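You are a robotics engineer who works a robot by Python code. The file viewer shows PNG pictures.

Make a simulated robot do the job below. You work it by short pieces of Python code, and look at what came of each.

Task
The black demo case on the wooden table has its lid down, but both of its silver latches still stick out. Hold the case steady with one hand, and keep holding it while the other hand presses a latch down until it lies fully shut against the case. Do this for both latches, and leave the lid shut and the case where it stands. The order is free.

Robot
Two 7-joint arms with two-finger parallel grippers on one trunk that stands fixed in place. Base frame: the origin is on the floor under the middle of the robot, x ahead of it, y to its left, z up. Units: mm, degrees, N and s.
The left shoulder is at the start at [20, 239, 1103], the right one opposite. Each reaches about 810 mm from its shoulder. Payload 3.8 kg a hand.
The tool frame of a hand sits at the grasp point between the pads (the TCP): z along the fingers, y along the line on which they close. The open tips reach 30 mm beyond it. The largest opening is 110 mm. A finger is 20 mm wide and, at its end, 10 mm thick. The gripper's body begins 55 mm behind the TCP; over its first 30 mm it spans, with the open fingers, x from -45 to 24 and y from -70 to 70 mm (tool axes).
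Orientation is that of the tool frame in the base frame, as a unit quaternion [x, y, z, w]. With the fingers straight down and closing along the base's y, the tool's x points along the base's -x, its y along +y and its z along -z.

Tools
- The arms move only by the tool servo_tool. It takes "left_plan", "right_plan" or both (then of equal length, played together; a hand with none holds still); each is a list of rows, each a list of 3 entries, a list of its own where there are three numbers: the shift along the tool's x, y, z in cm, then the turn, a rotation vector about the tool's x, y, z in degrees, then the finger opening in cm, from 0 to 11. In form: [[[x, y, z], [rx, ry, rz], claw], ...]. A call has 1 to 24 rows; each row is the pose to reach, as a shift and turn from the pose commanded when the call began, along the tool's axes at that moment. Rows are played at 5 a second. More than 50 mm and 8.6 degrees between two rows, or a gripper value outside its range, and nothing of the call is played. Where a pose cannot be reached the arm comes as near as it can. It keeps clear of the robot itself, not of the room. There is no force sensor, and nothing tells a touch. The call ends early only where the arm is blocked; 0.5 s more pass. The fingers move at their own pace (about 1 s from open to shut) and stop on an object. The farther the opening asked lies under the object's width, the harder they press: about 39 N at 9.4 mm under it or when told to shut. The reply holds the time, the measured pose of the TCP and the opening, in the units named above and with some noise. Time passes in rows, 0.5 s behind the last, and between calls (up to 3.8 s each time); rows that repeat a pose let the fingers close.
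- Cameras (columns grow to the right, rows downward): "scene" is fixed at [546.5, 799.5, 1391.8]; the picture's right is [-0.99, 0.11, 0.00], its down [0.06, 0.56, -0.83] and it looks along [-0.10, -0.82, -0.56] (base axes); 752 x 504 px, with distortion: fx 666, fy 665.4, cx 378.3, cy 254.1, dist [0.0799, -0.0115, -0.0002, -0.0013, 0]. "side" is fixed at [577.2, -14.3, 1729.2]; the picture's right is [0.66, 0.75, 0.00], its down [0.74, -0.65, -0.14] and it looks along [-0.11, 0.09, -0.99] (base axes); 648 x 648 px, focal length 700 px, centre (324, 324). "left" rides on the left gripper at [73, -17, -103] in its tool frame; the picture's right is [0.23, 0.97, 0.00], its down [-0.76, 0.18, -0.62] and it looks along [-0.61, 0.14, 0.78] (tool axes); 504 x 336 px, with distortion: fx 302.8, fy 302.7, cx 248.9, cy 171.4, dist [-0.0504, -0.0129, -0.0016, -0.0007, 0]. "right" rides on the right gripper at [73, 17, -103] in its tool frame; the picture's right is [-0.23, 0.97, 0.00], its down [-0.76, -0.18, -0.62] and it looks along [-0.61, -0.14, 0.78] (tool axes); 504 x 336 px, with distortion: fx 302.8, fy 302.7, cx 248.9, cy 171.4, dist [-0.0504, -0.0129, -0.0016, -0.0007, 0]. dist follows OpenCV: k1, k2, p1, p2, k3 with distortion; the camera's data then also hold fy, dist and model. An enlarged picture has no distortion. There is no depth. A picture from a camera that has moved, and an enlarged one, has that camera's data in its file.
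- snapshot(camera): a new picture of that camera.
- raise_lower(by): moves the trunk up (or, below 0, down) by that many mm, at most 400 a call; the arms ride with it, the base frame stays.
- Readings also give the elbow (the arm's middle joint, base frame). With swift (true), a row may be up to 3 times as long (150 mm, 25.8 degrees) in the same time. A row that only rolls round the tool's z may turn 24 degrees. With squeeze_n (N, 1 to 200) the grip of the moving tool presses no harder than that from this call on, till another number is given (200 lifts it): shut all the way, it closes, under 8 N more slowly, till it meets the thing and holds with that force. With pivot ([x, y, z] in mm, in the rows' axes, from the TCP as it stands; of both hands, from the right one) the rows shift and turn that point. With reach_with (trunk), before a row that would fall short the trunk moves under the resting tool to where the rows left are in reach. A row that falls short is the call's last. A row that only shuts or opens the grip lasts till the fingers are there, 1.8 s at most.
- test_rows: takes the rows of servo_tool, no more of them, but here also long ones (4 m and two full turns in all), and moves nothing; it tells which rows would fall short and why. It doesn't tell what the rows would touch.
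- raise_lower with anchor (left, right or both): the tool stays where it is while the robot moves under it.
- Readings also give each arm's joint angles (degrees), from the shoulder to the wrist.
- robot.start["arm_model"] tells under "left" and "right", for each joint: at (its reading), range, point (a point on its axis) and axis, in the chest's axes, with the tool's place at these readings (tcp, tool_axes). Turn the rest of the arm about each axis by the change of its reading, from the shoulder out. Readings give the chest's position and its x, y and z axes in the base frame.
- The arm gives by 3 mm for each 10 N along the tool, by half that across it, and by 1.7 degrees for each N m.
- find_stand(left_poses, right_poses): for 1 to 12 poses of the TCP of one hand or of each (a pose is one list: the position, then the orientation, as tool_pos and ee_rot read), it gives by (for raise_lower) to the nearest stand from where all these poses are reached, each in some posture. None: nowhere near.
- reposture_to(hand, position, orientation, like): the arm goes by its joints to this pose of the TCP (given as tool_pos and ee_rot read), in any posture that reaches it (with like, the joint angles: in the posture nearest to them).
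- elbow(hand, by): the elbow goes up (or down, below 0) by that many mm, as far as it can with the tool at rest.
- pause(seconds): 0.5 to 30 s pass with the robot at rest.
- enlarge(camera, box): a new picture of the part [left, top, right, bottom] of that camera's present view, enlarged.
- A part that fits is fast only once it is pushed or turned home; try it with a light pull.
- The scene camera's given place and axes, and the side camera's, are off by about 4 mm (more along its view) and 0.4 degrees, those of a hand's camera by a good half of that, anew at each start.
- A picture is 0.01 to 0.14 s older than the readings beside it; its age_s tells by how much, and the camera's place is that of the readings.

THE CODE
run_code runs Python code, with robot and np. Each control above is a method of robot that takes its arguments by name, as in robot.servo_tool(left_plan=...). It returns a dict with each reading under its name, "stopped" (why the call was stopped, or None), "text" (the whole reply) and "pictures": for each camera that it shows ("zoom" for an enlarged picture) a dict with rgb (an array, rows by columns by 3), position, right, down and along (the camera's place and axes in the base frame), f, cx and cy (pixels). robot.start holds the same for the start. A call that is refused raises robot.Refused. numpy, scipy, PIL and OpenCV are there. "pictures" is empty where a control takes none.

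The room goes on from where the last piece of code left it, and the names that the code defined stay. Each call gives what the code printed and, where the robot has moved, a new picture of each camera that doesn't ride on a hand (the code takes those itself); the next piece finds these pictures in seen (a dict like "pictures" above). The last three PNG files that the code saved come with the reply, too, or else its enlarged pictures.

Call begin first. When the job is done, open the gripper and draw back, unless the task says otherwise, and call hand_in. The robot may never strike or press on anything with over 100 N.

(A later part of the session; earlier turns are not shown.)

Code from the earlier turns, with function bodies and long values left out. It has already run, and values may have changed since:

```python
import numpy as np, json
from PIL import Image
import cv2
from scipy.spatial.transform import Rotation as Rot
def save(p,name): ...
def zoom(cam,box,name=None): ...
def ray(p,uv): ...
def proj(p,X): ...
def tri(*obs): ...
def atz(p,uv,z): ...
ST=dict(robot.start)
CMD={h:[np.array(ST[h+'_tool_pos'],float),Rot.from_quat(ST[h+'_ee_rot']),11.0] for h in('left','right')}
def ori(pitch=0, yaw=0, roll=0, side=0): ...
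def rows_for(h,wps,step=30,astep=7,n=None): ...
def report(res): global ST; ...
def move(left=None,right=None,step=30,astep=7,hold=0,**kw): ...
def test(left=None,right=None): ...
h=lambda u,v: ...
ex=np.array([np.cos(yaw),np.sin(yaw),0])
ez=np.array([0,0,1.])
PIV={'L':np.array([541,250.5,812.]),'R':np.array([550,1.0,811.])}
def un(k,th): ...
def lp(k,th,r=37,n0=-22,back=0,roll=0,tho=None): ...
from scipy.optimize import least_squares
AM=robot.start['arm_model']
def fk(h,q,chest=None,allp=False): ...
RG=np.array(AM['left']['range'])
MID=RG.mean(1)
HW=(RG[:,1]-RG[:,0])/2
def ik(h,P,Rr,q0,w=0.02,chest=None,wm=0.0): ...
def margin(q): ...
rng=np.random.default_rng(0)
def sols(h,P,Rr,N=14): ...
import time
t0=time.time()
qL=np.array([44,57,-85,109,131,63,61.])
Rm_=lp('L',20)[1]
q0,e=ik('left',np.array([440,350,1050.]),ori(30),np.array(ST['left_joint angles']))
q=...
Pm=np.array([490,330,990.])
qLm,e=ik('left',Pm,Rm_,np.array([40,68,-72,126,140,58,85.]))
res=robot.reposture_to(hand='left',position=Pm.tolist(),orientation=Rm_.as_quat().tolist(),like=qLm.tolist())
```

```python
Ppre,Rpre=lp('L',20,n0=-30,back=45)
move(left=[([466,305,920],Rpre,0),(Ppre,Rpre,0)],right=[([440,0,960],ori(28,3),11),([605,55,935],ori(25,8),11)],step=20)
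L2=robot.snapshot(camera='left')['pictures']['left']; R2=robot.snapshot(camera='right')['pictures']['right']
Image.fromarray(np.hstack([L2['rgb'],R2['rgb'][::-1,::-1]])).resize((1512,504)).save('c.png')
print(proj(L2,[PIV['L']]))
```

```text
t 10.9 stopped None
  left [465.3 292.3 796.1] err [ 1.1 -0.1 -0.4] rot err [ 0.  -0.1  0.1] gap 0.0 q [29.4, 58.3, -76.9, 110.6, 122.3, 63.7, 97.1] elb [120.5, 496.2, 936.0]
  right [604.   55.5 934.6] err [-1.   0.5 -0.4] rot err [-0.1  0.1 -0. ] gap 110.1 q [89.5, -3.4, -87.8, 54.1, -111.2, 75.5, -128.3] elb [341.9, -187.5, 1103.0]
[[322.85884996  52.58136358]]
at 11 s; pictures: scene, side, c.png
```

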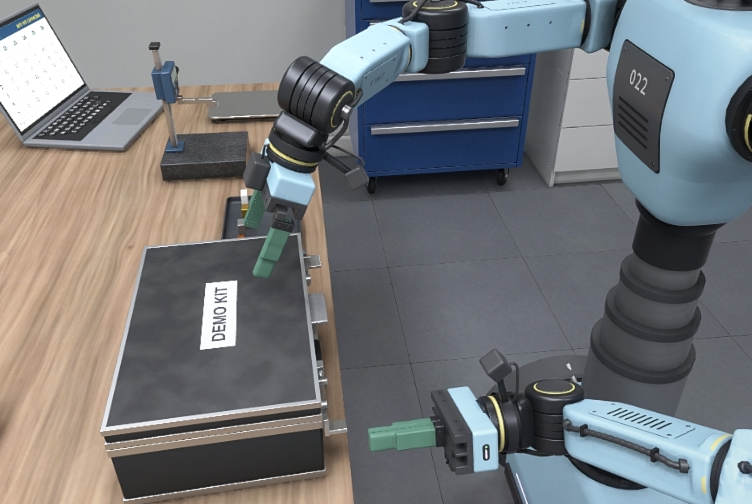

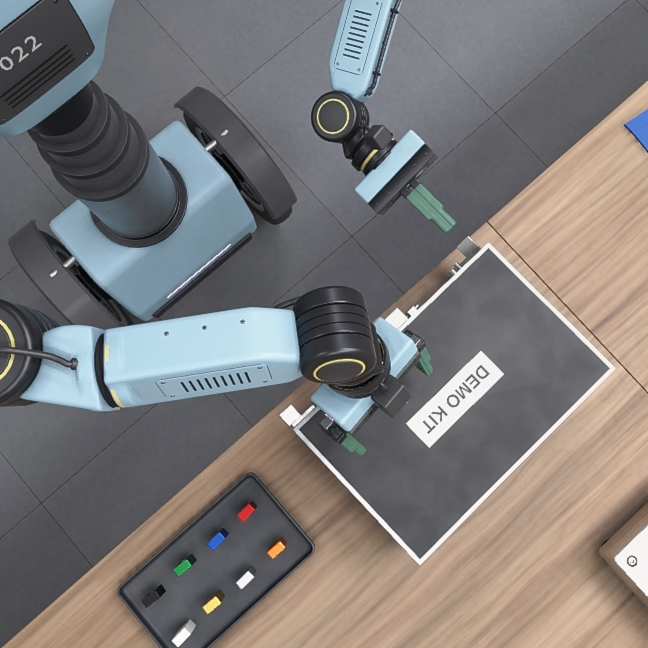

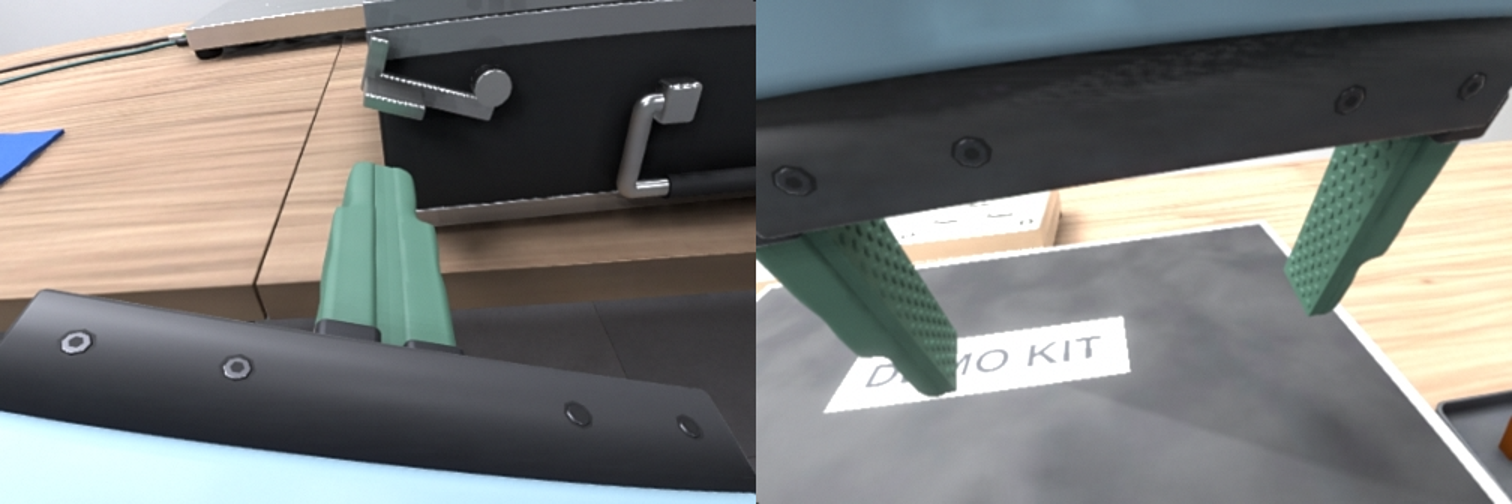

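```python
from PIL import ImageDraw
def toolpts(hn,pts):
    return np.array(ST[hn+'_tool_pos'])+Rot.from_quat(ST[hn+'_ee_rot']).apply(np.array(pts,float))
TIP=[[10,10,30],[10,-10,30],[-10,-10,30],[-10,10,30],[10,0,30]]
def latchpts(k,th):
    u,n=un(k,th);P=PIV[k]
    return np.array([P,P+37.5*ez]+[P+a*u+b*n-18*ex for a,b in((26.3,-7),(47.2,-7),(47.2,-12),(26.3,-12))])
def overlay(z,sets,name,sc=2):
    im=Image.fromarray(z['rgb']).resize((z['rgb'].shape[1]*sc,z['rgb'].shape[0]*sc),Image.LANCZOS);d=ImageDraw.Draw(im)
    for X,c in sets:
        for u,v in (proj(z,X)+.5)*sc-.5: d.ellipse([u-3,v-3,u+3,v+3],fill=c)
    im.save(name)
ZL2=zoom('left',[200,10,370,150]);overlay(ZL2,[(toolpts('left',TIP),'red'),(latchpts('L',20),'yellow')],'a.png')
z=zoom('scene',[300,370,420,470]);overlay(z,[(toolpts('left',TIP),'red'),(latchpts('L',20),'yellow')],'b.png',1);ZS3=z
z=zoom('side',[410,190,520,300]);overlay(z,[(toolpts('left',TIP),'red'),(latchpts('L',20),'yellow')],'c.png',1);ZD3=z
```

```text
at 11 s; pictures: a.png, b.png, c.png
```

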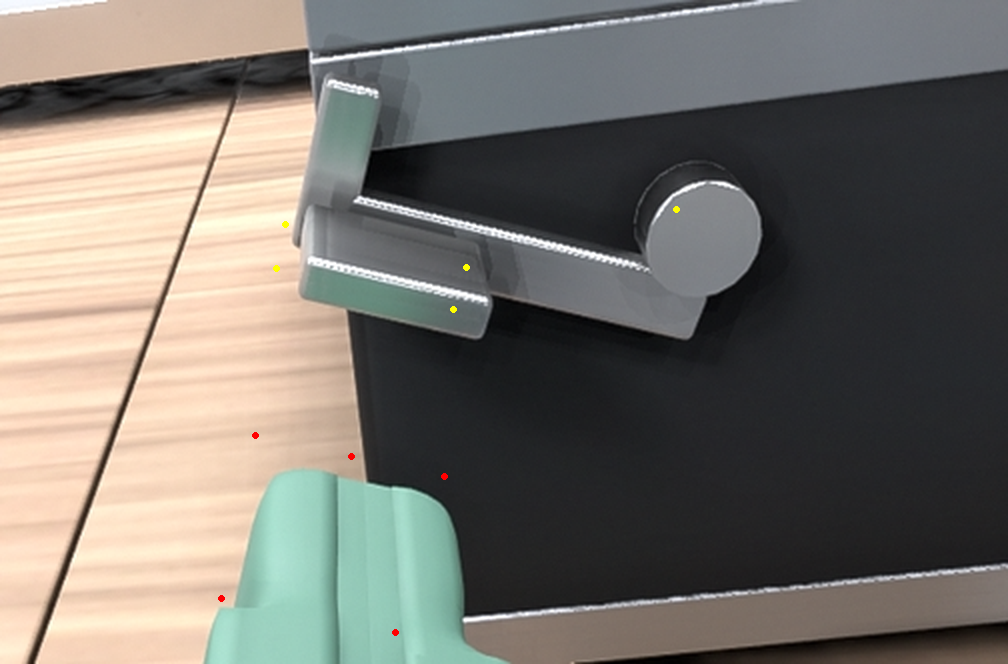

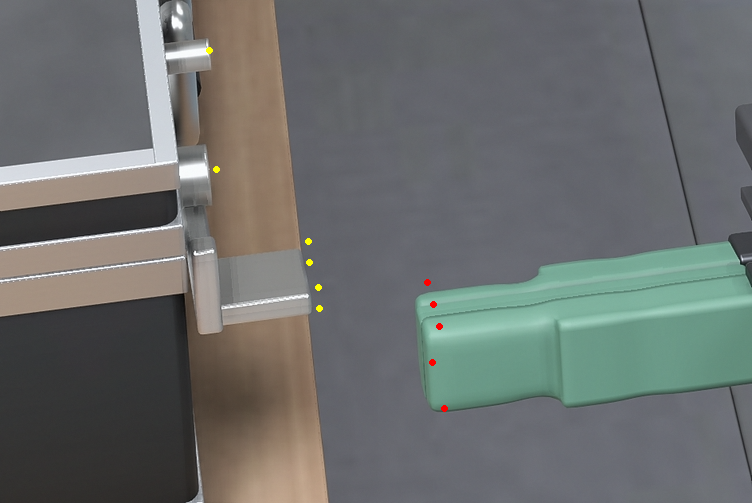

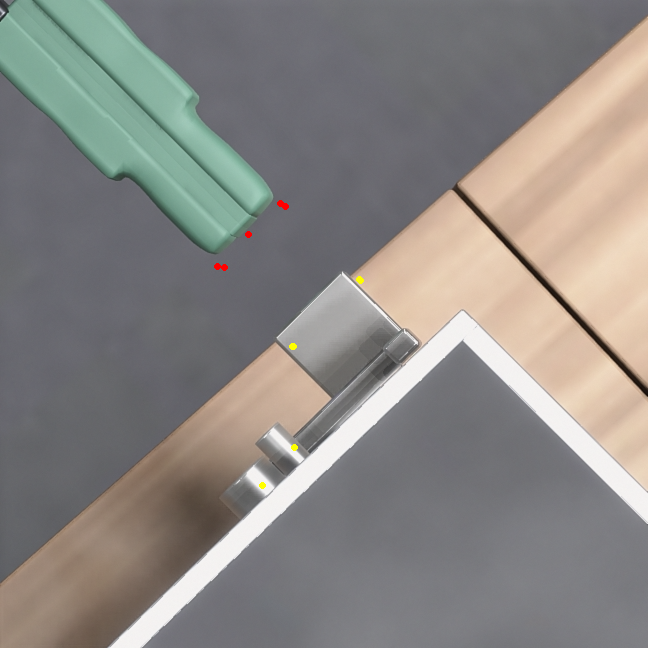

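```python
PIV['L']=np.array([540.5,249.3,811.3])
RH=ori(25,8)
move(right=[([605,55,902],RH,11)],step=10)
base=ST['right_tool_pos'][2]-902
for zc in (898,895,892,889,886,883):
    r=robot.servo_tool(right_plan=rows_for('right',[([605,55,zc],RH,11)]));CMD['right'][0]=np.array([605,55,zc],float);ST=r
    e=np.array(r['right_tool_pos'])-CMD['right'][0]
    print(zc,r['right_tool_pos'],e.round(1),r['stopped'])
    if e[2]-base>3.5 or r['stopped']: break
R3=robot.snapshot(camera='right')['pictures']['right']
Image.fromarray(R3['rgb'][::-1,::-1]).resize((1008,672)).save('c.png')
```

```text
t 12.0 stopped None
  left [465.4 292.5 796.2] err [ 1.2  0.1 -0.3] rot err [ 0.  -0.1  0.1] gap 0.0 q [29.4, 58.3, -76.9, 110.6, 122.3, 63.7, 97.1] elb [120.5, 496.2, 936.0]
  right [604.2  55.5 903.3] err [-0.8  0.5  1.3] rot err [-0.1 -0.3 -0. ] gap 110.1 q [86.7, -3.2, -89.6, 54.3, -113.0, 72.7, -127.1] elb [339.5, -188.2, 1084.0]
898 [604.8, 54.6, 898.9] [-0.2 -0.4  0.9] None
895 [603.3, 53.6, 897.7] [-1.7 -1.4  2.7] None
892 [604.2, 55.1, 895.6] [-0.8  0.1  3.6] None
889 [604.1, 55.0, 895.5] [-0.9  0.   6.5] None
at 14 s; pictures: scene, side, c.png
```

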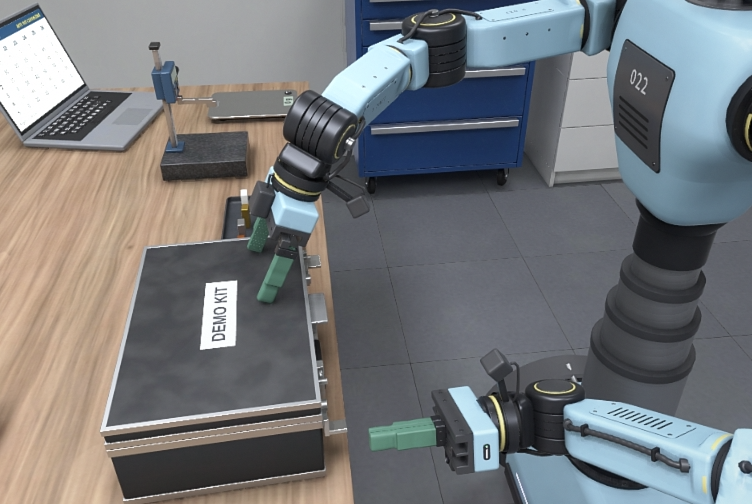

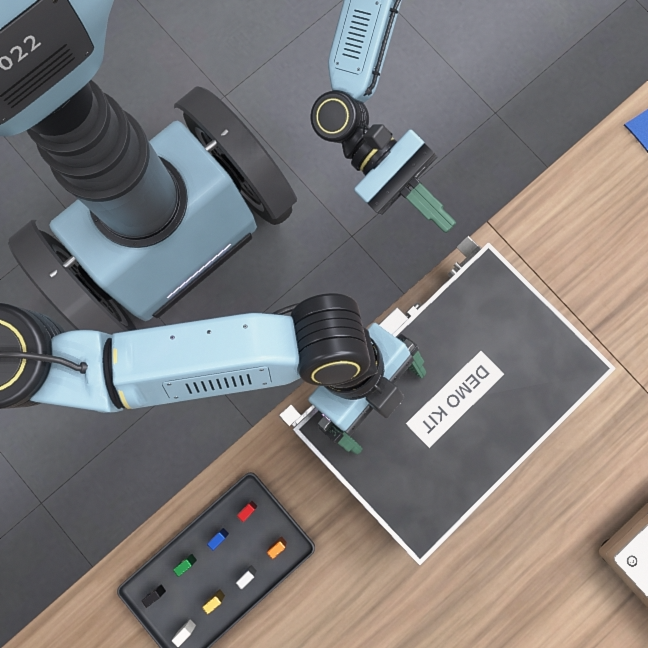

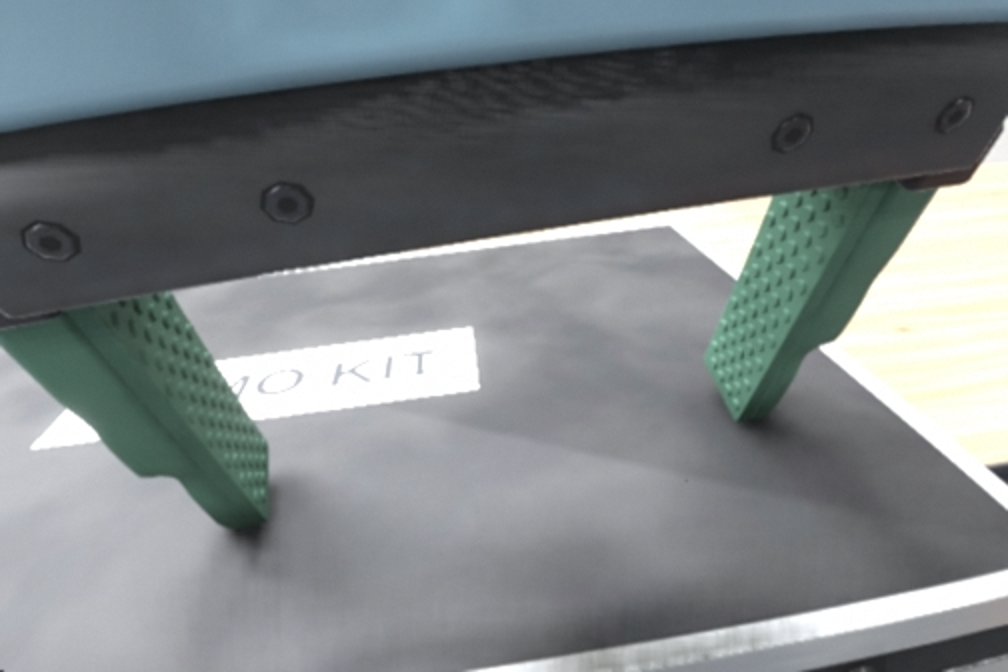

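```python
move(left=[(*lp('L',20,n0=-29,back=2),0)],step=9)
ZL3=zoom('left',[180,10,400,170]);overlay(ZL3,[],'a.png')
z=zoom('scene',[290,370,400,470],'b.png')
z=zoom('side',[410,190,520,300],'c.png')
```

```text
t 15.6 stopped None
  left [506.6 293.2 796.1] err [-0.1  0.6 -0.6] rot err [ 0.  -0.1  0.1] gap 0.0 q [33.7, 54.5, -76.4, 103.5, 124.6, 59.2, 97.7] elb [142.7, 485.6, 931.1]
  right [604.1  55.  895.5] err [-0.9  0.   6.5] rot err [ 0.  -0.6 -0. ] gap 110.1 q [85.8, -2.9, -90.1, 54.7, -113.7, 71.7, -126.6] elb [339.1, -193.7, 1077.2]
at 16 s; pictures: scene, side, a.png, b.png, c.png
```

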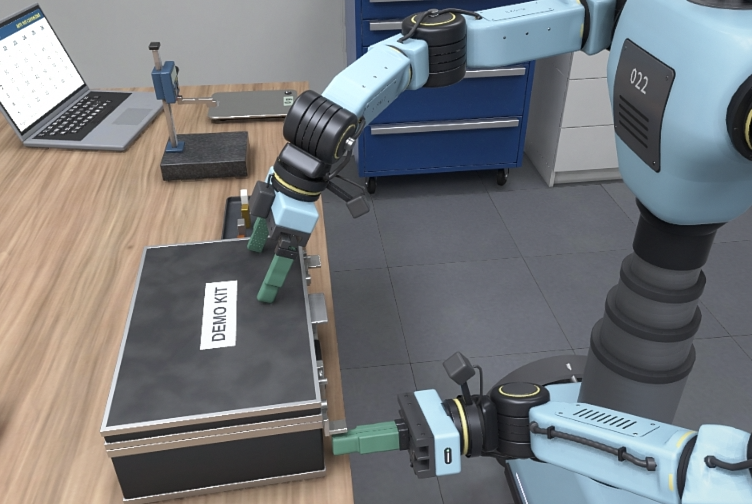

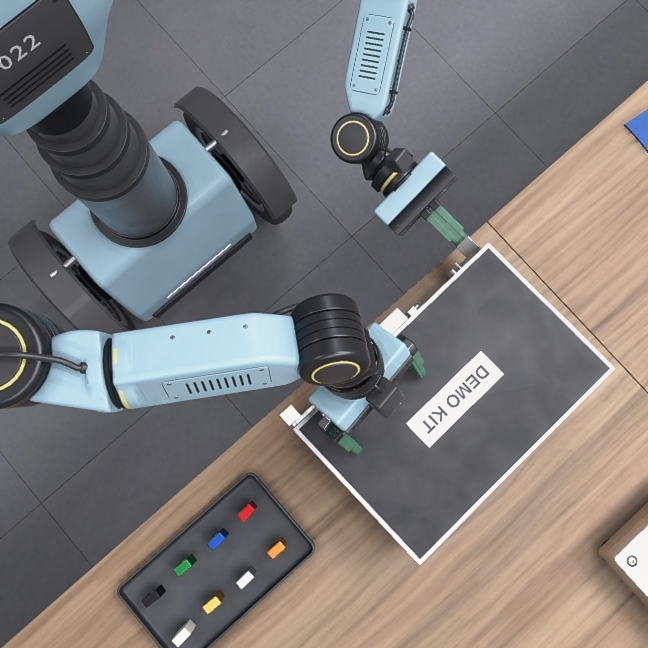

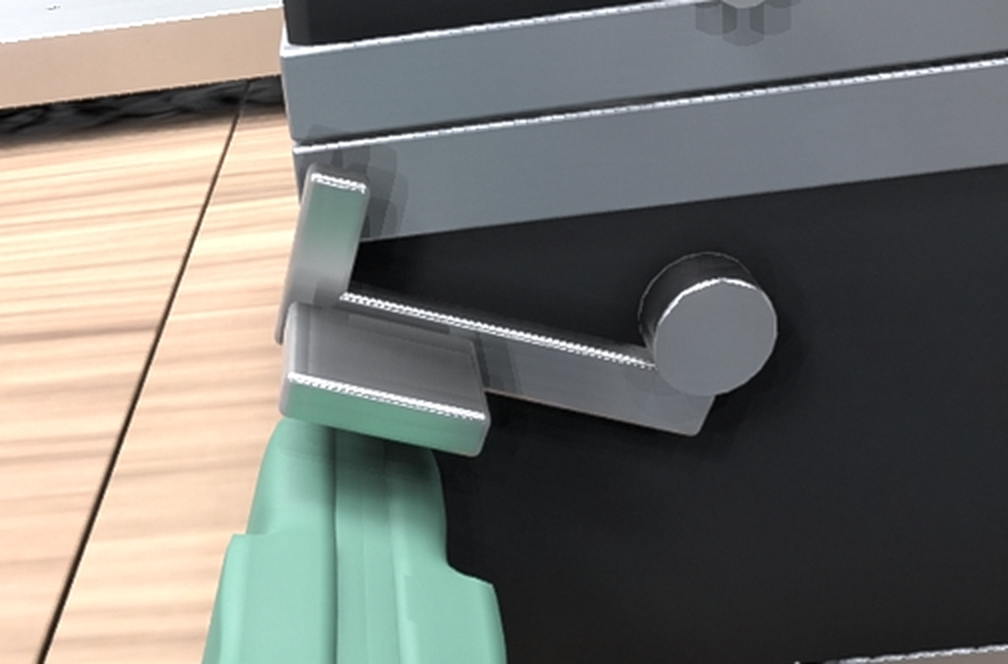

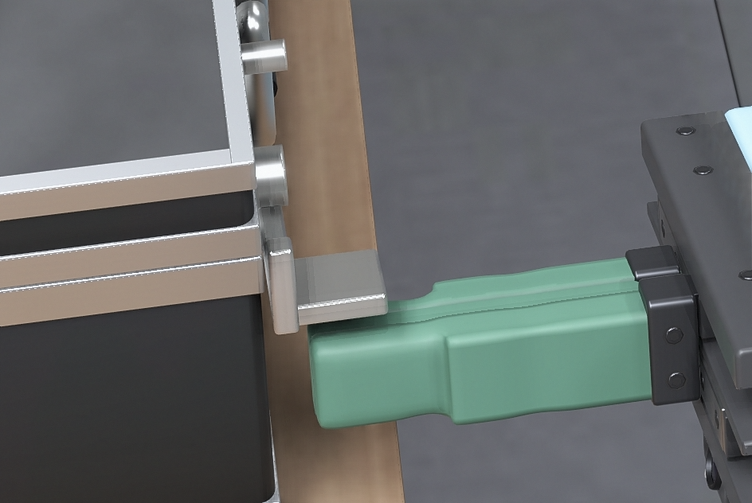

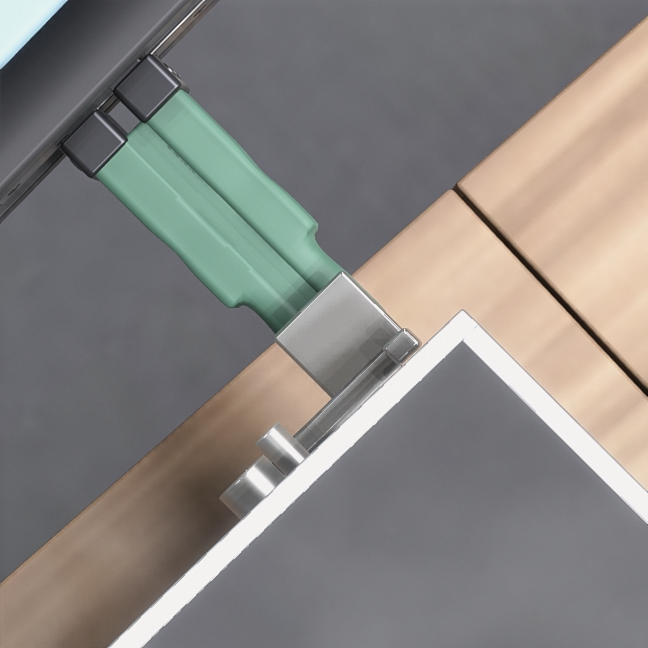

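```python
w=[(*lp('L',20,n0=-25,back=2),0),(*lp('L',20,n0=-22,back=2),0)]+[(*lp('L',t,n0=-22,back=2),0) for t in np.arange(24,57,4)]
move(left=w,step=9)
ZL3=zoom('left',[180,10,400,170]);overlay(ZL3,[],'a.png')
z=zoom('scene',[290,360,400,460],'b.png')
```

```text
t 18.3 stopped None
  left [506.9 286.5 830.8] err [-0.  -0.4  1.1] rot err [ 0.3 -0.2 -0. ] gap 0.0 q [40.7, 57.4, -81.6, 109.7, 130.4, 62.3, 58.4] elb [153.3, 494.7, 956.1]
  right [604.1  55.  895.5] err [-0.9  0.   6.5] rot err [ 0.  -0.6 -0. ] gap 110.1 q [85.9, -2.9, -90.1, 54.7, -113.6, 71.7, -126.6] elb [339.1, -193.7, 1077.2]
at 18 s; pictures: scene, side, a.png, b.png
```

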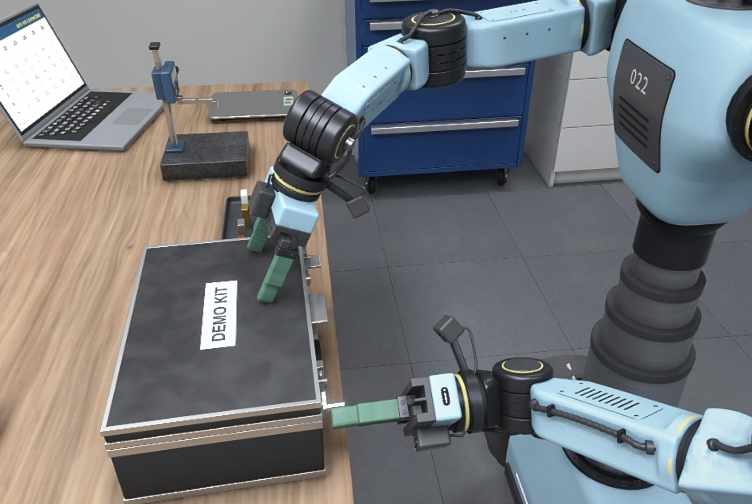

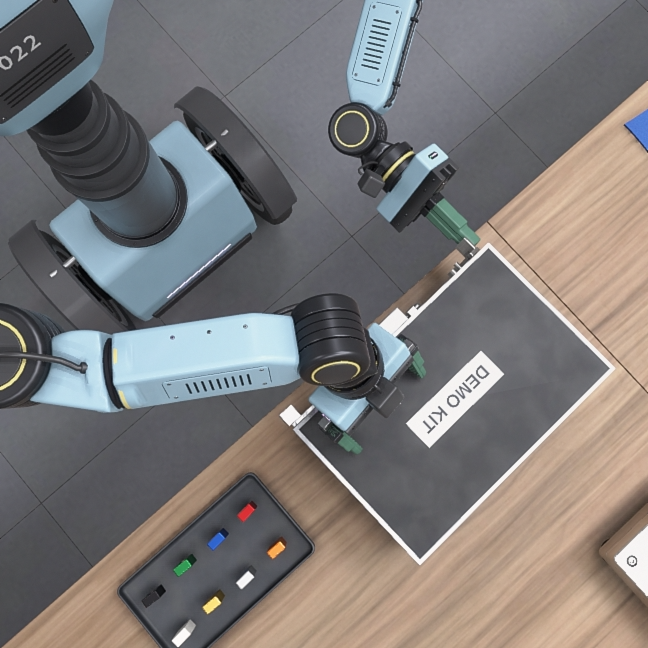

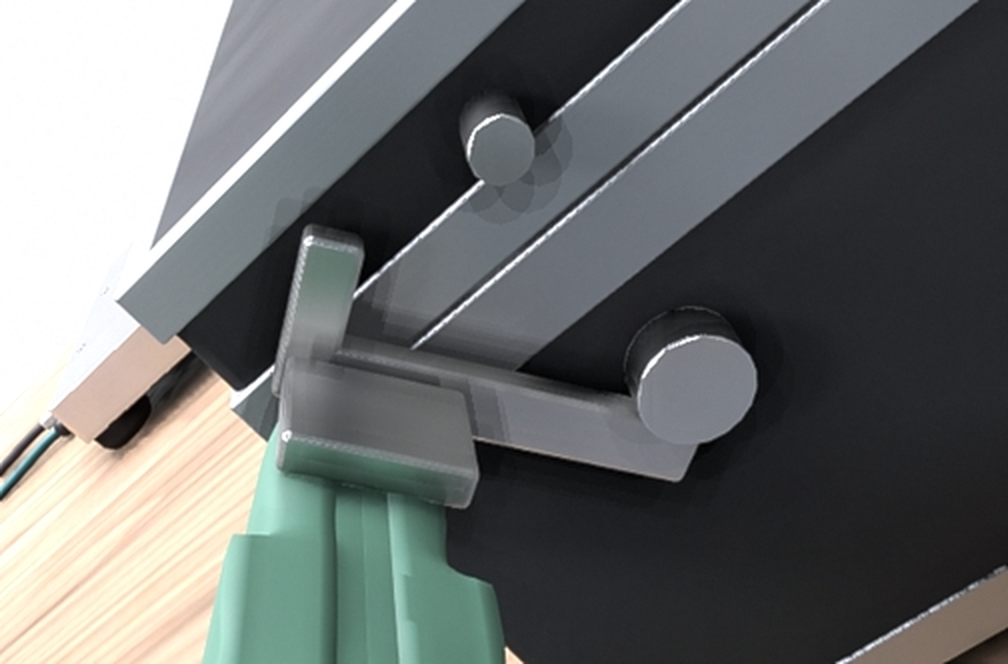

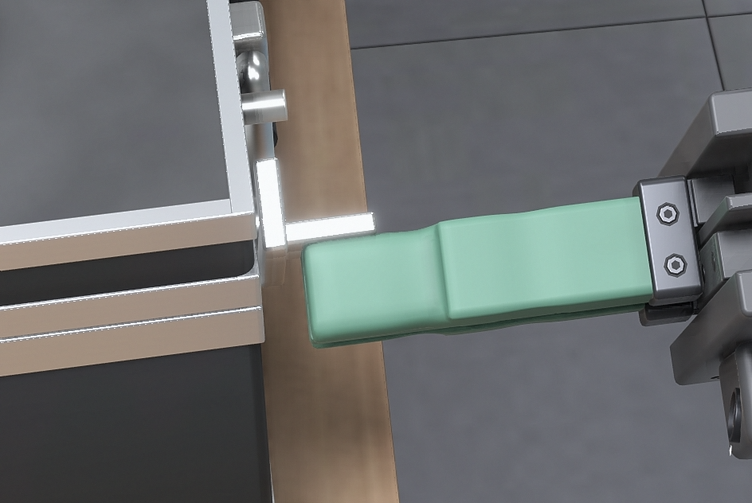

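```python
w=[(*lp('L',t,n0=-22,back=2),0) for t in np.arange(59,87,3)]
move(left=w,step=9)
ZL3=zoom('left',[180,10,400,170]);overlay(ZL3,[],'a.png')
z=zoom('scene',[290,350,400,450],'b.png')
```

```text
t 20.5 stopped None
  left [506.3 272.8 847.2] err [-1.2  0.3  0.5] rot err [-0.1 -0.1  0.3] gap 0.0 q [46.2, 56.9, -86.5, 112.3, 134.0, 65.8, 26.8] elb [166.6, 494.2, 968.3]
  right [604.1  55.1 895.5] err [-0.9  0.1  6.5] rot err [ 0.  -0.6 -0. ] gap 110.1 q [85.8, -2.9, -90.1, 54.7, -113.7, 71.7, -126.6] elb [337.3, -194.2, 1083.0]
at 21 s; pictures: scene, side, a.png, b.png
```

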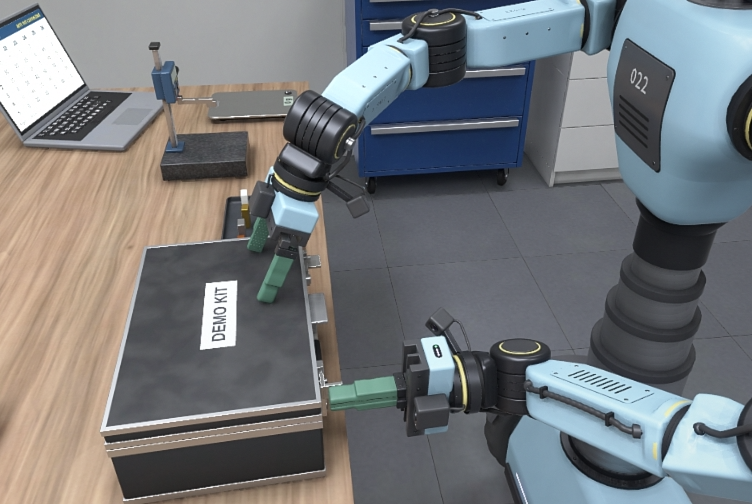

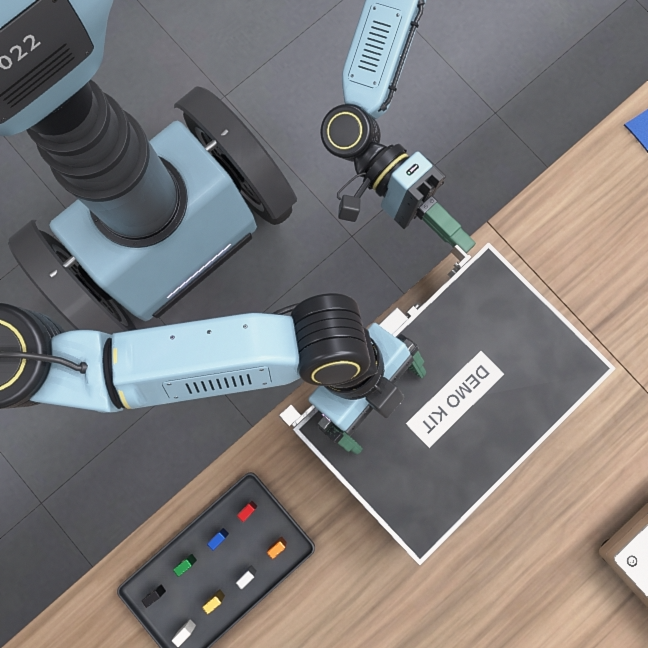

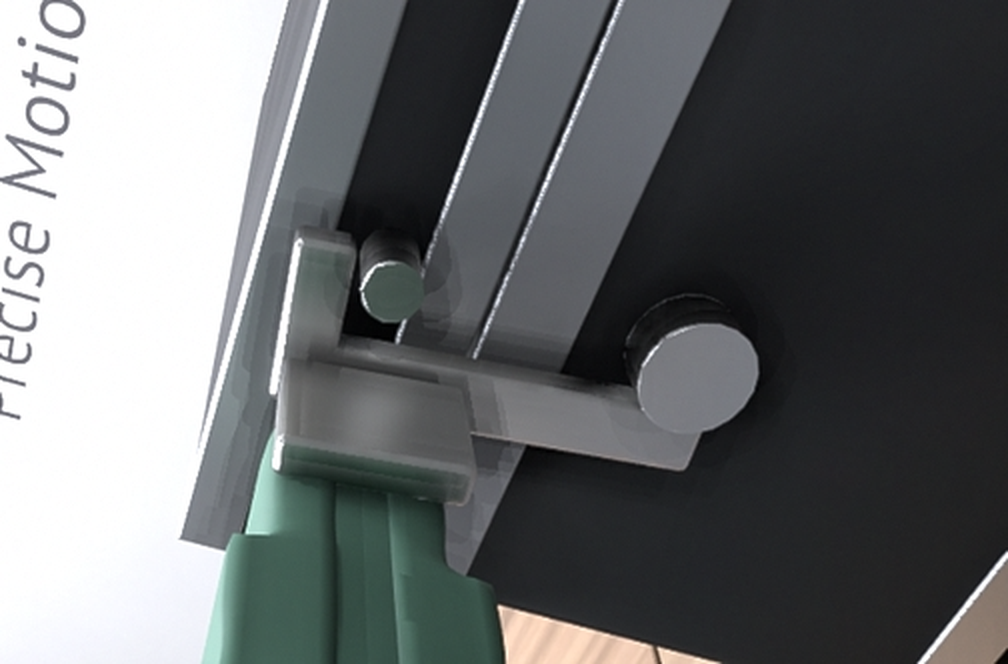

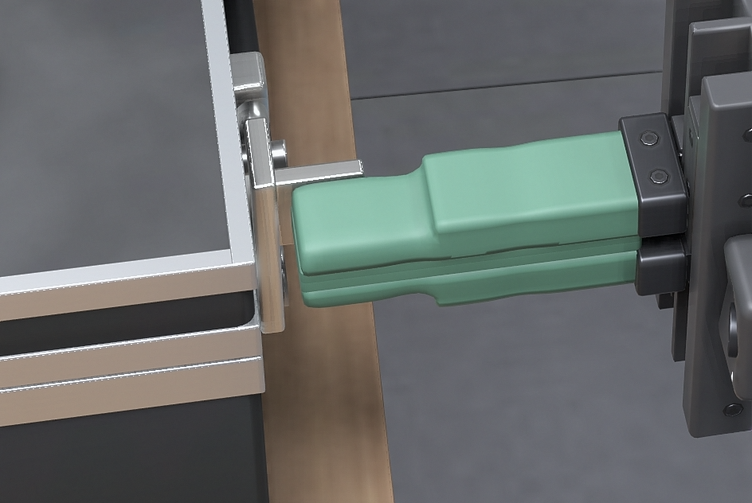

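```python
ims=[]
for th,n0 in((90,-22),(90,-20.5),(90,-19)):
    move(left=[(*lp('L',th,n0=n0,back=2),0)],step=9,hold=1)
    z=zoom('left',[210,40,370,150]);ims.append(z['rgb'])
Image.fromarray(np.hstack(ims)).save('a.png')
overlay(z,[],'b.png')
z=zoom('side',[430,220,500,290],'c.png')
```

```text
t 21.9 stopped None
  left [508.  271.1 847.7] err [ 0.4  1.1 -0.6] rot err [-0.1 -0.1  0.2] gap 0.0 q [46.9, 56.7, -86.9, 112.5, 134.6, 66.1, 22.6] elb [170.3, 491.9, 967.7]
  right [604.1  55.1 895.5] err [-0.9  0.1  6.5] rot err [ 0.  -0.6 -0. ] gap 110.1 q [85.8, -2.9, -90.2, 54.7, -113.7, 71.7, -126.6] elb [337.3, -194.2, 1083.0]
t 22.5 stopped None
  left [507.7 268.7 848.8] err [0.  0.2 0.5] rot err [-0.2 -0.1  0.3] gap 0.0 q [46.9, 56.5, -86.9, 112.6, 134.8, 66.2, 22.3] elb [171.4, 491.2, 963.4]
  right [604.1  55.1 895.5] err [-0.9  0.1  6.5] rot err [ 0.  -0.6 -0. ] gap 110.1 q [85.8, -2.9, -90.2, 54.7, -113.7, 71.6, -126.6] elb [340.1, -192.9, 1081.3]
t 23.2 stopped None
  left [507.9 268.2 848.7] err [0.2 1.2 0.4] rot err [-0.1 -0.1  0.4] gap 0.0 q [46.9, 56.4, -86.8, 112.6, 134.9, 66.4, 22.1] elb [168.5, 490.7, 964.6]
  right [604.1  55.1 895.5] err [-0.9  0.1  6.5] rot err [ 0.  -0.6 -0. ] gap 110.1 q [85.8, -2.9, -90.1, 54.7, -113.7, 71.7, -126.6] elb [341.2, -193.1, 1080.7]
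at 23 s; pictures: scene, side, a.png, b.png, c.png
```

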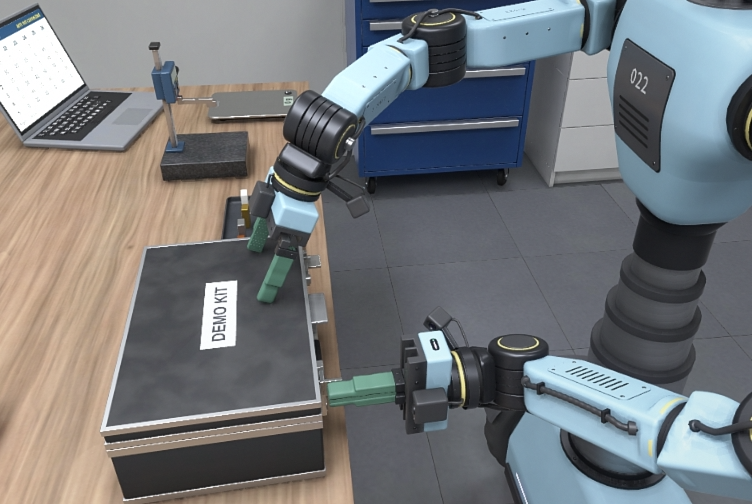

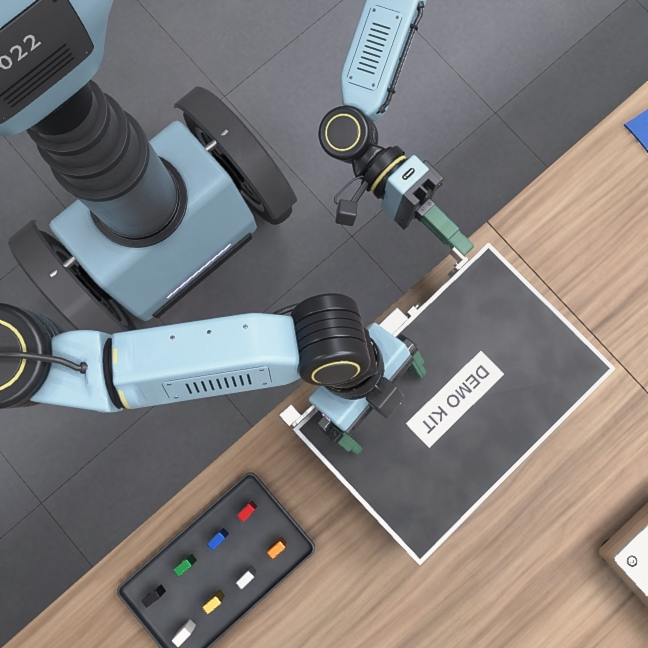

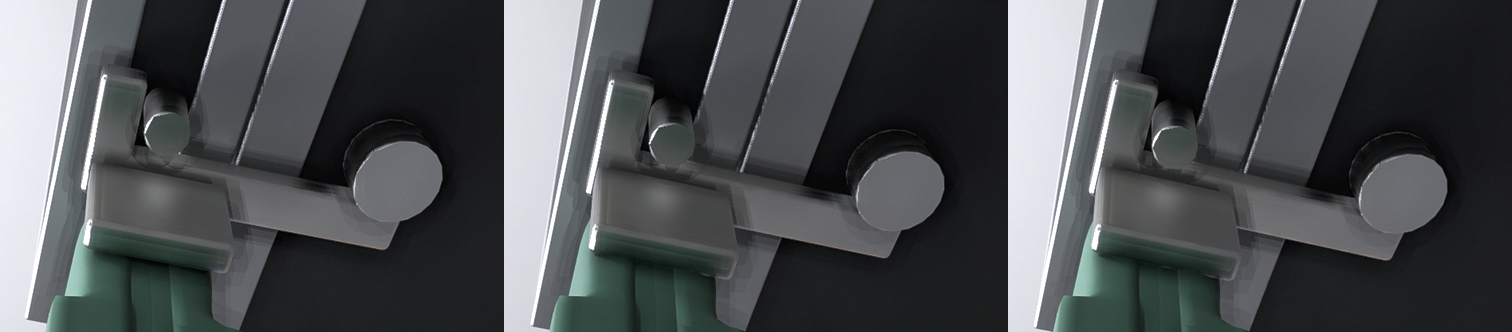

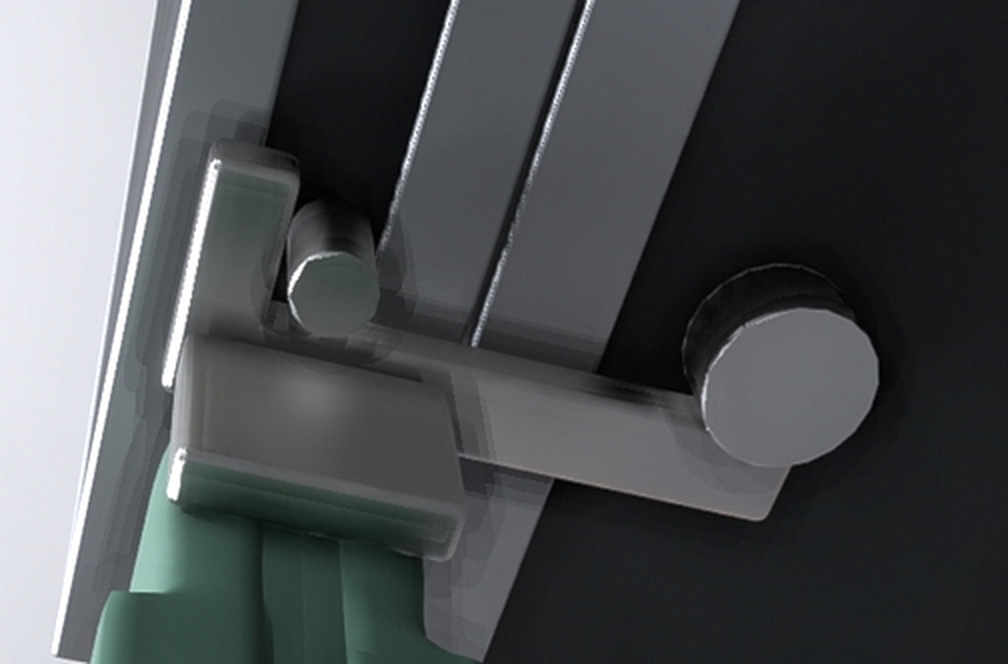

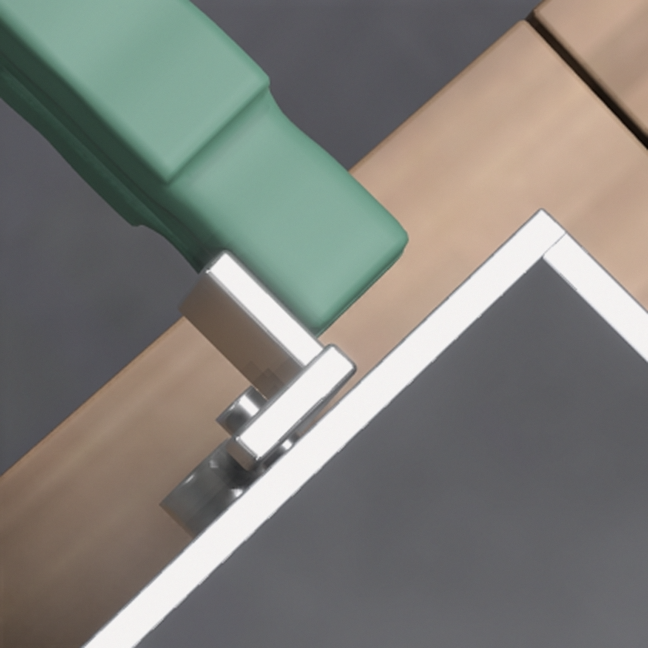

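```python
ims=[]
move(left=[(*lp('L',90,n0=-17.5,back=2),0)],step=9,hold=1)
z=zoom('left',[210,40,370,150]);ims.append(z['rgb'])
move(left=[(*lp('L',90,n0=-27,back=2),0)],step=4)
z=zoom('left',[210,20,370,130]);ims.append(z['rgb'])
move(left=[(*lp('L',90,n0=-27,back=45),0)],step=10)
Image.fromarray(np.hstack(ims)).save('a.png')
z=zoom('side',[430,220,500,290],'c.png')
```

```text
t 23.6 stopped None
  left [508.4 269.3 848.1] err [ 0.6  3.8 -0.2] rot err [-0.2 -0.3  0.6] gap 0.0 q [46.8, 56.1, -86.8, 112.5, 134.8, 66.7, 21.9] elb [169.3, 488.6, 964.8]
  right [604.1  55.1 895.5] err [-0.9  0.1  6.5] rot err [ 0.  -0.6 -0. ] gap 110.1 q [85.8, -2.9, -90.1, 54.7, -113.7, 71.6, -126.6] elb [338.0, -195.2, 1080.7]
t 24.5 stopped None
  left [508.  275.4 848.9] err [0.6 0.4 0.6] rot err [-0.2 -0.   0.2] gap 0.0 q [46.6, 57.3, -86.6, 112.4, 134.4, 65.5, 23.0] elb [166.2, 492.8, 969.6]
  right [604.1  55.1 895.5] err [-0.9  0.1  6.5] rot err [ 0.  -0.6 -0. ] gap 110.1 q [85.8, -2.9, -90.2, 54.7, -113.7, 71.6, -126.6] elb [338.0, -195.2, 1080.7]
t 25.9 stopped None
  left [465.2 273.3 846.9] err [ 0.7  0.1 -1.4] rot err [-0.2 -0.   0.2] gap 0.0 q [44.1, 60.6, -89.3, 119.6, 131.3, 71.0, 22.8] elb [147.7, 505.6, 969.2]
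  right [604.1  55.1 895.5] err [-0.9  0.1  6.5] rot err [ 0.  -0.6 -0. ] gap 110.1 q [85.8, -3.0, -90.2, 54.7, -113.7, 71.6, -126.6] elb [340.5, -193.5, 1080.9]
at 26 s; pictures: scene, side, a.png, c.png
```

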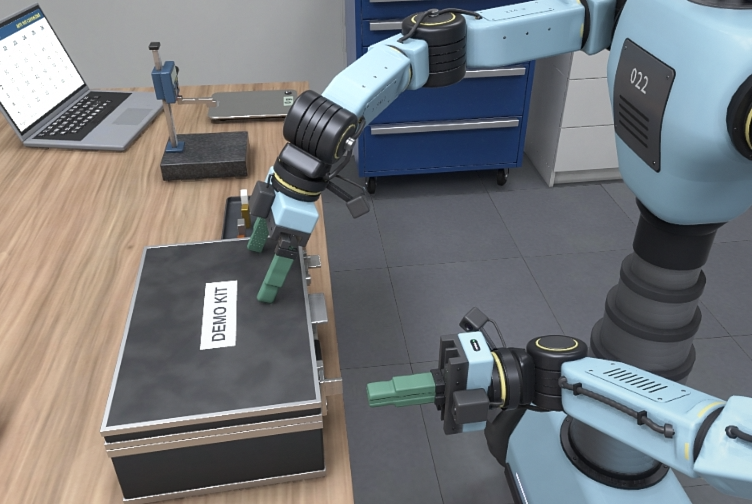

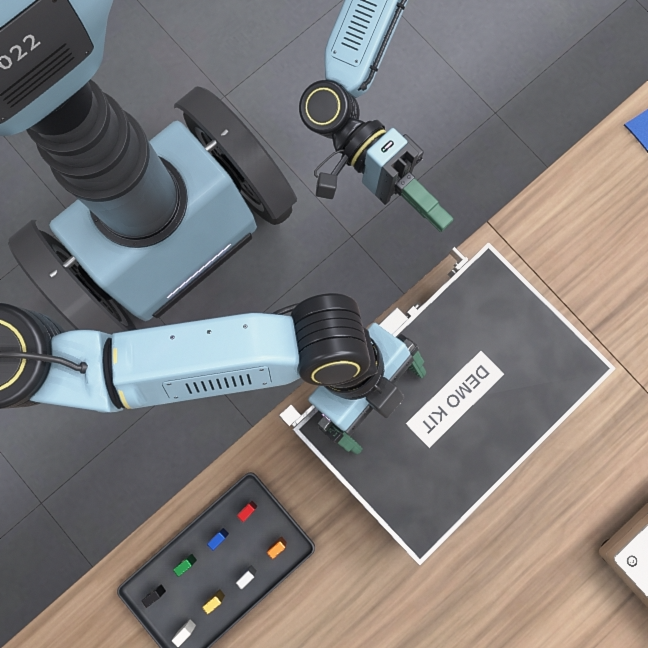

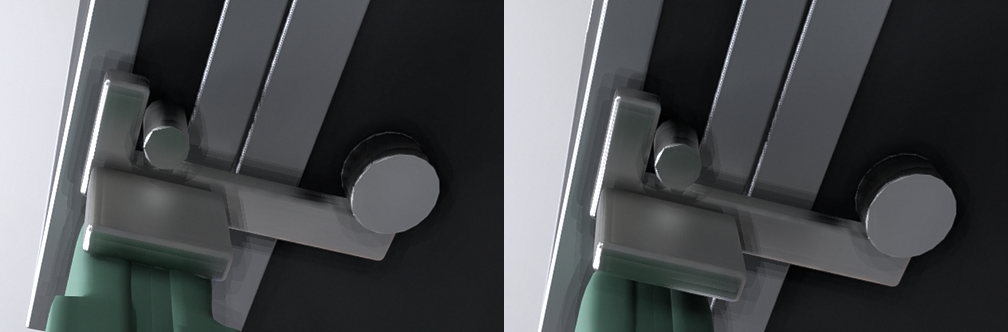

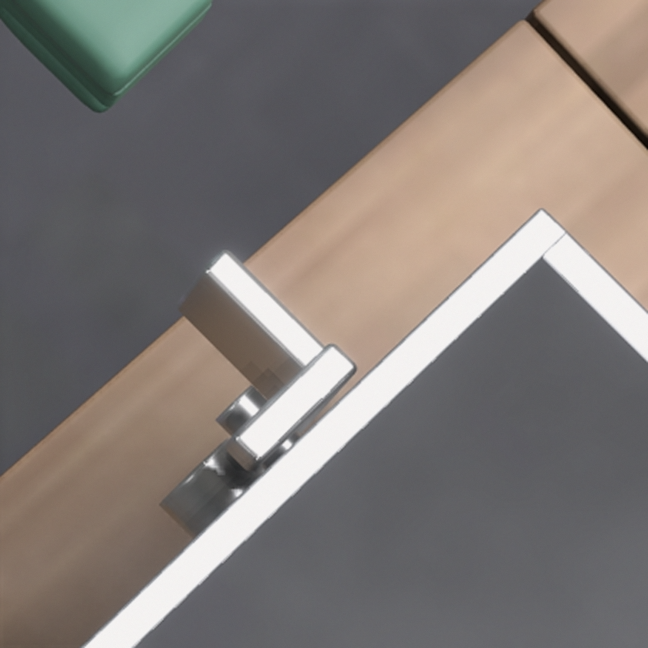

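```python
PIV['R']=np.array([550.7,-0.3,811.0])
for roll in (90,-90,180):
    print('roll',roll,lp('R',20,roll=roll)[1].as_matrix()[:,0].round(2))
    q=np.array(ST['left_joint angles'])
    for th,b in((20,50),(20,2),(55,2),(90,2)):
        q,e=ik('left',*lp('R',th,roll=roll,back=b),q,wm=1);pts=fk('left',q,allp=True)[2]
        print('  ',th,b,q.round(),round(e,2),margin(q).round(),pts[3].round(),pts[5].round())
    P,Rr=lp('R',20,n0=-29,back=60,roll=roll)
    w=[(np.array([450,273,820.]),CMD['left'][1],0),(P,Rr,0),(*lp('R',20,n0=-29,back=2,roll=roll),0)]+[(*lp('R',t,roll=roll,back=2),0) for t in (20,45,70,92)]
    test(left=w)
print(np.array(ST['right_tool_pos'])+RH.apply([73,17,-103]))
```

```text
roll 90 [ 0.04 -0.94  0.34]
   20 50 [ 36.   4. -84.  85. 126.  82.  23.] 0.01 27.0 [212. 234. 845.] [283. -54. 803.]
   20 2 [ 38.   2. -79.  77. 126.  74.  25.] 0.0 25.0 [222. 222. 853.] [331. -52. 803.]
   55 2 [ 33.   2. -70.  82. 122.  70.  52.] 0.0 25.0 [204. 222. 839.] [330. -49. 829.]
   90 2 [ 28.   3. -62.  89. 120.  66.  80.] 0.0 26.0 [183. 228. 826.] [330. -31. 848.]
every row is in reach
roll -90 [-0.04  0.94 -0.34]
   20 50 [  57.    2. -111.   85.  150.   98. -139.] 0.03 14.0 [286. 220. 923.] [283. -54. 803.]
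   20 2 [  54.    2. -101.   77.  145.   86. -142.] 0.0 19.0 [277. 223. 909.] [331. -52. 803.]
   55 2 [  46.    5.  -87.   82.  136.   81. -119.] 0.0 28.0 [253. 236. 881.] [330. -49. 829.]
   90 2 [ 38.   7. -75.  89. 129.  76. -93.] 0.0 30.0 [227. 249. 856.] [330. -31. 848.]
every row is in reach
roll 180 [ 0.01 -0.34 -0.94]
   20 50 [ 45.   4. -95.  85. 135.  89. -60.] 0.02 26.0 [247. 235. 874.] [283. -54. 803.]
   20 2 [ 44.   3. -87.  77. 133.  79. -60.] 0.0 26.0 [245. 226. 873.] [331. -52. 803.]
   55 2 [ 38.   3. -76.  82. 127.  75. -35.] 0.0 26.0 [223. 229. 853.] [330. -49. 829.]
   90 2 [ 32.   5. -67.  89. 124.  70.  -8.] 0.0 28.0 [199. 237. 836.] [330. -31. 848.]
every row is in reach
[493.11140486  56.66863893 957.99856896]
at 26 s; pictures: scene, side
```

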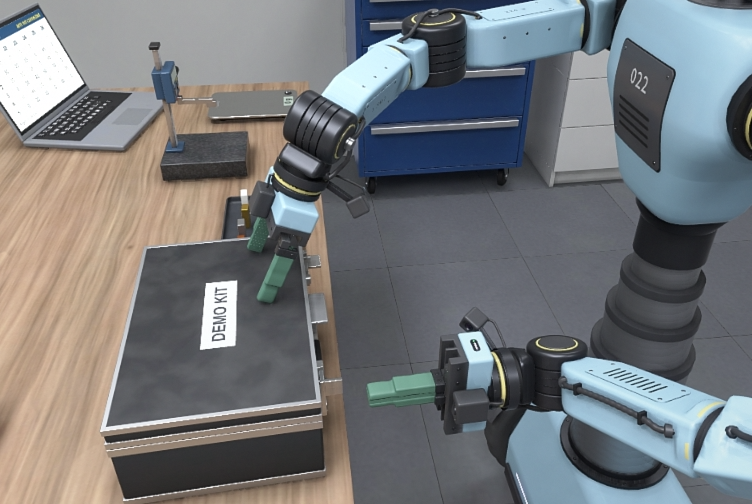

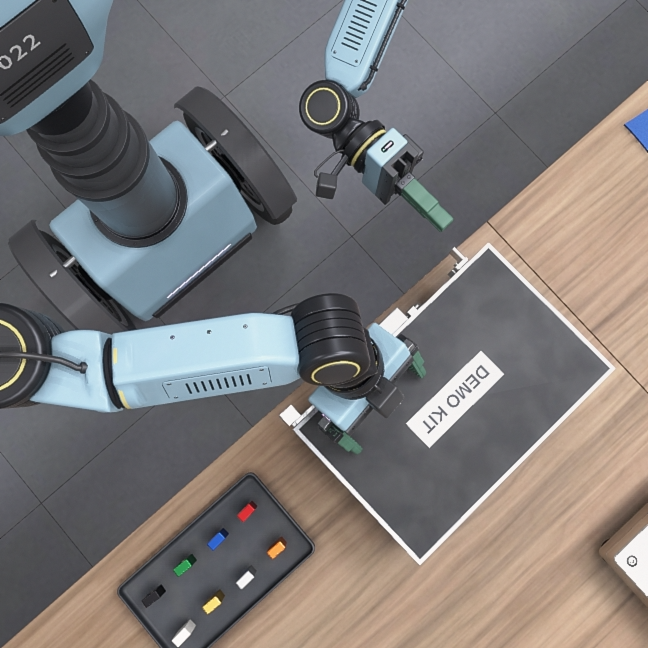

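```python
P,Rr=lp('R',20,n0=-30,back=48,roll=90)
move(left=[(np.array([455,273,825.]),CMD['left'][1],0),(P-np.array([10,0,0]),Rr,0),(P,Rr,0)],step=22)
L4=robot.snapshot(camera='left')['pictures']['left']
uv=proj(L4,[PIV['R']])[0];print(uv)
ZL4=zoom('left',[150,0,370,160]);overlay(ZL4,[(toolpts('left',TIP),'red'),(latchpts('R',20),'yellow')],'a.png')
z=zoom('scene',[285,230,385,310]);overlay(z,[(toolpts('left',TIP),'red'),(latchpts('R',20),'yellow')],'b.png',1)
z=zoom('side',[230,350,340,460]);overlay(z,[(toolpts('left',TIP),'red'),(latchpts('R',20),'yellow')],'c.png',1)
```

```text
t 30.0 stopped None
  left [473.3 -49.  794.3] err [-1.3 -0.5 -1.2] rot err [0.2 0.  0.1] gap 0.0 q [38.7, 3.9, -87.6, 83.7, 128.6, 84.1, 26.3] elb [221.6, 229.6, 848.7]
  right [604.   55.1 895.5] err [-1.   0.1  6.5] rot err [ 0.  -0.6 -0. ] gap 110.0 q [85.9, -2.9, -90.1, 54.7, -113.6, 71.7, -126.5] elb [339.7, -189.8, 1079.2]
[192.15974944 122.86182303]
at 30 s; pictures: scene, side, a.png, b.png, c.png
```

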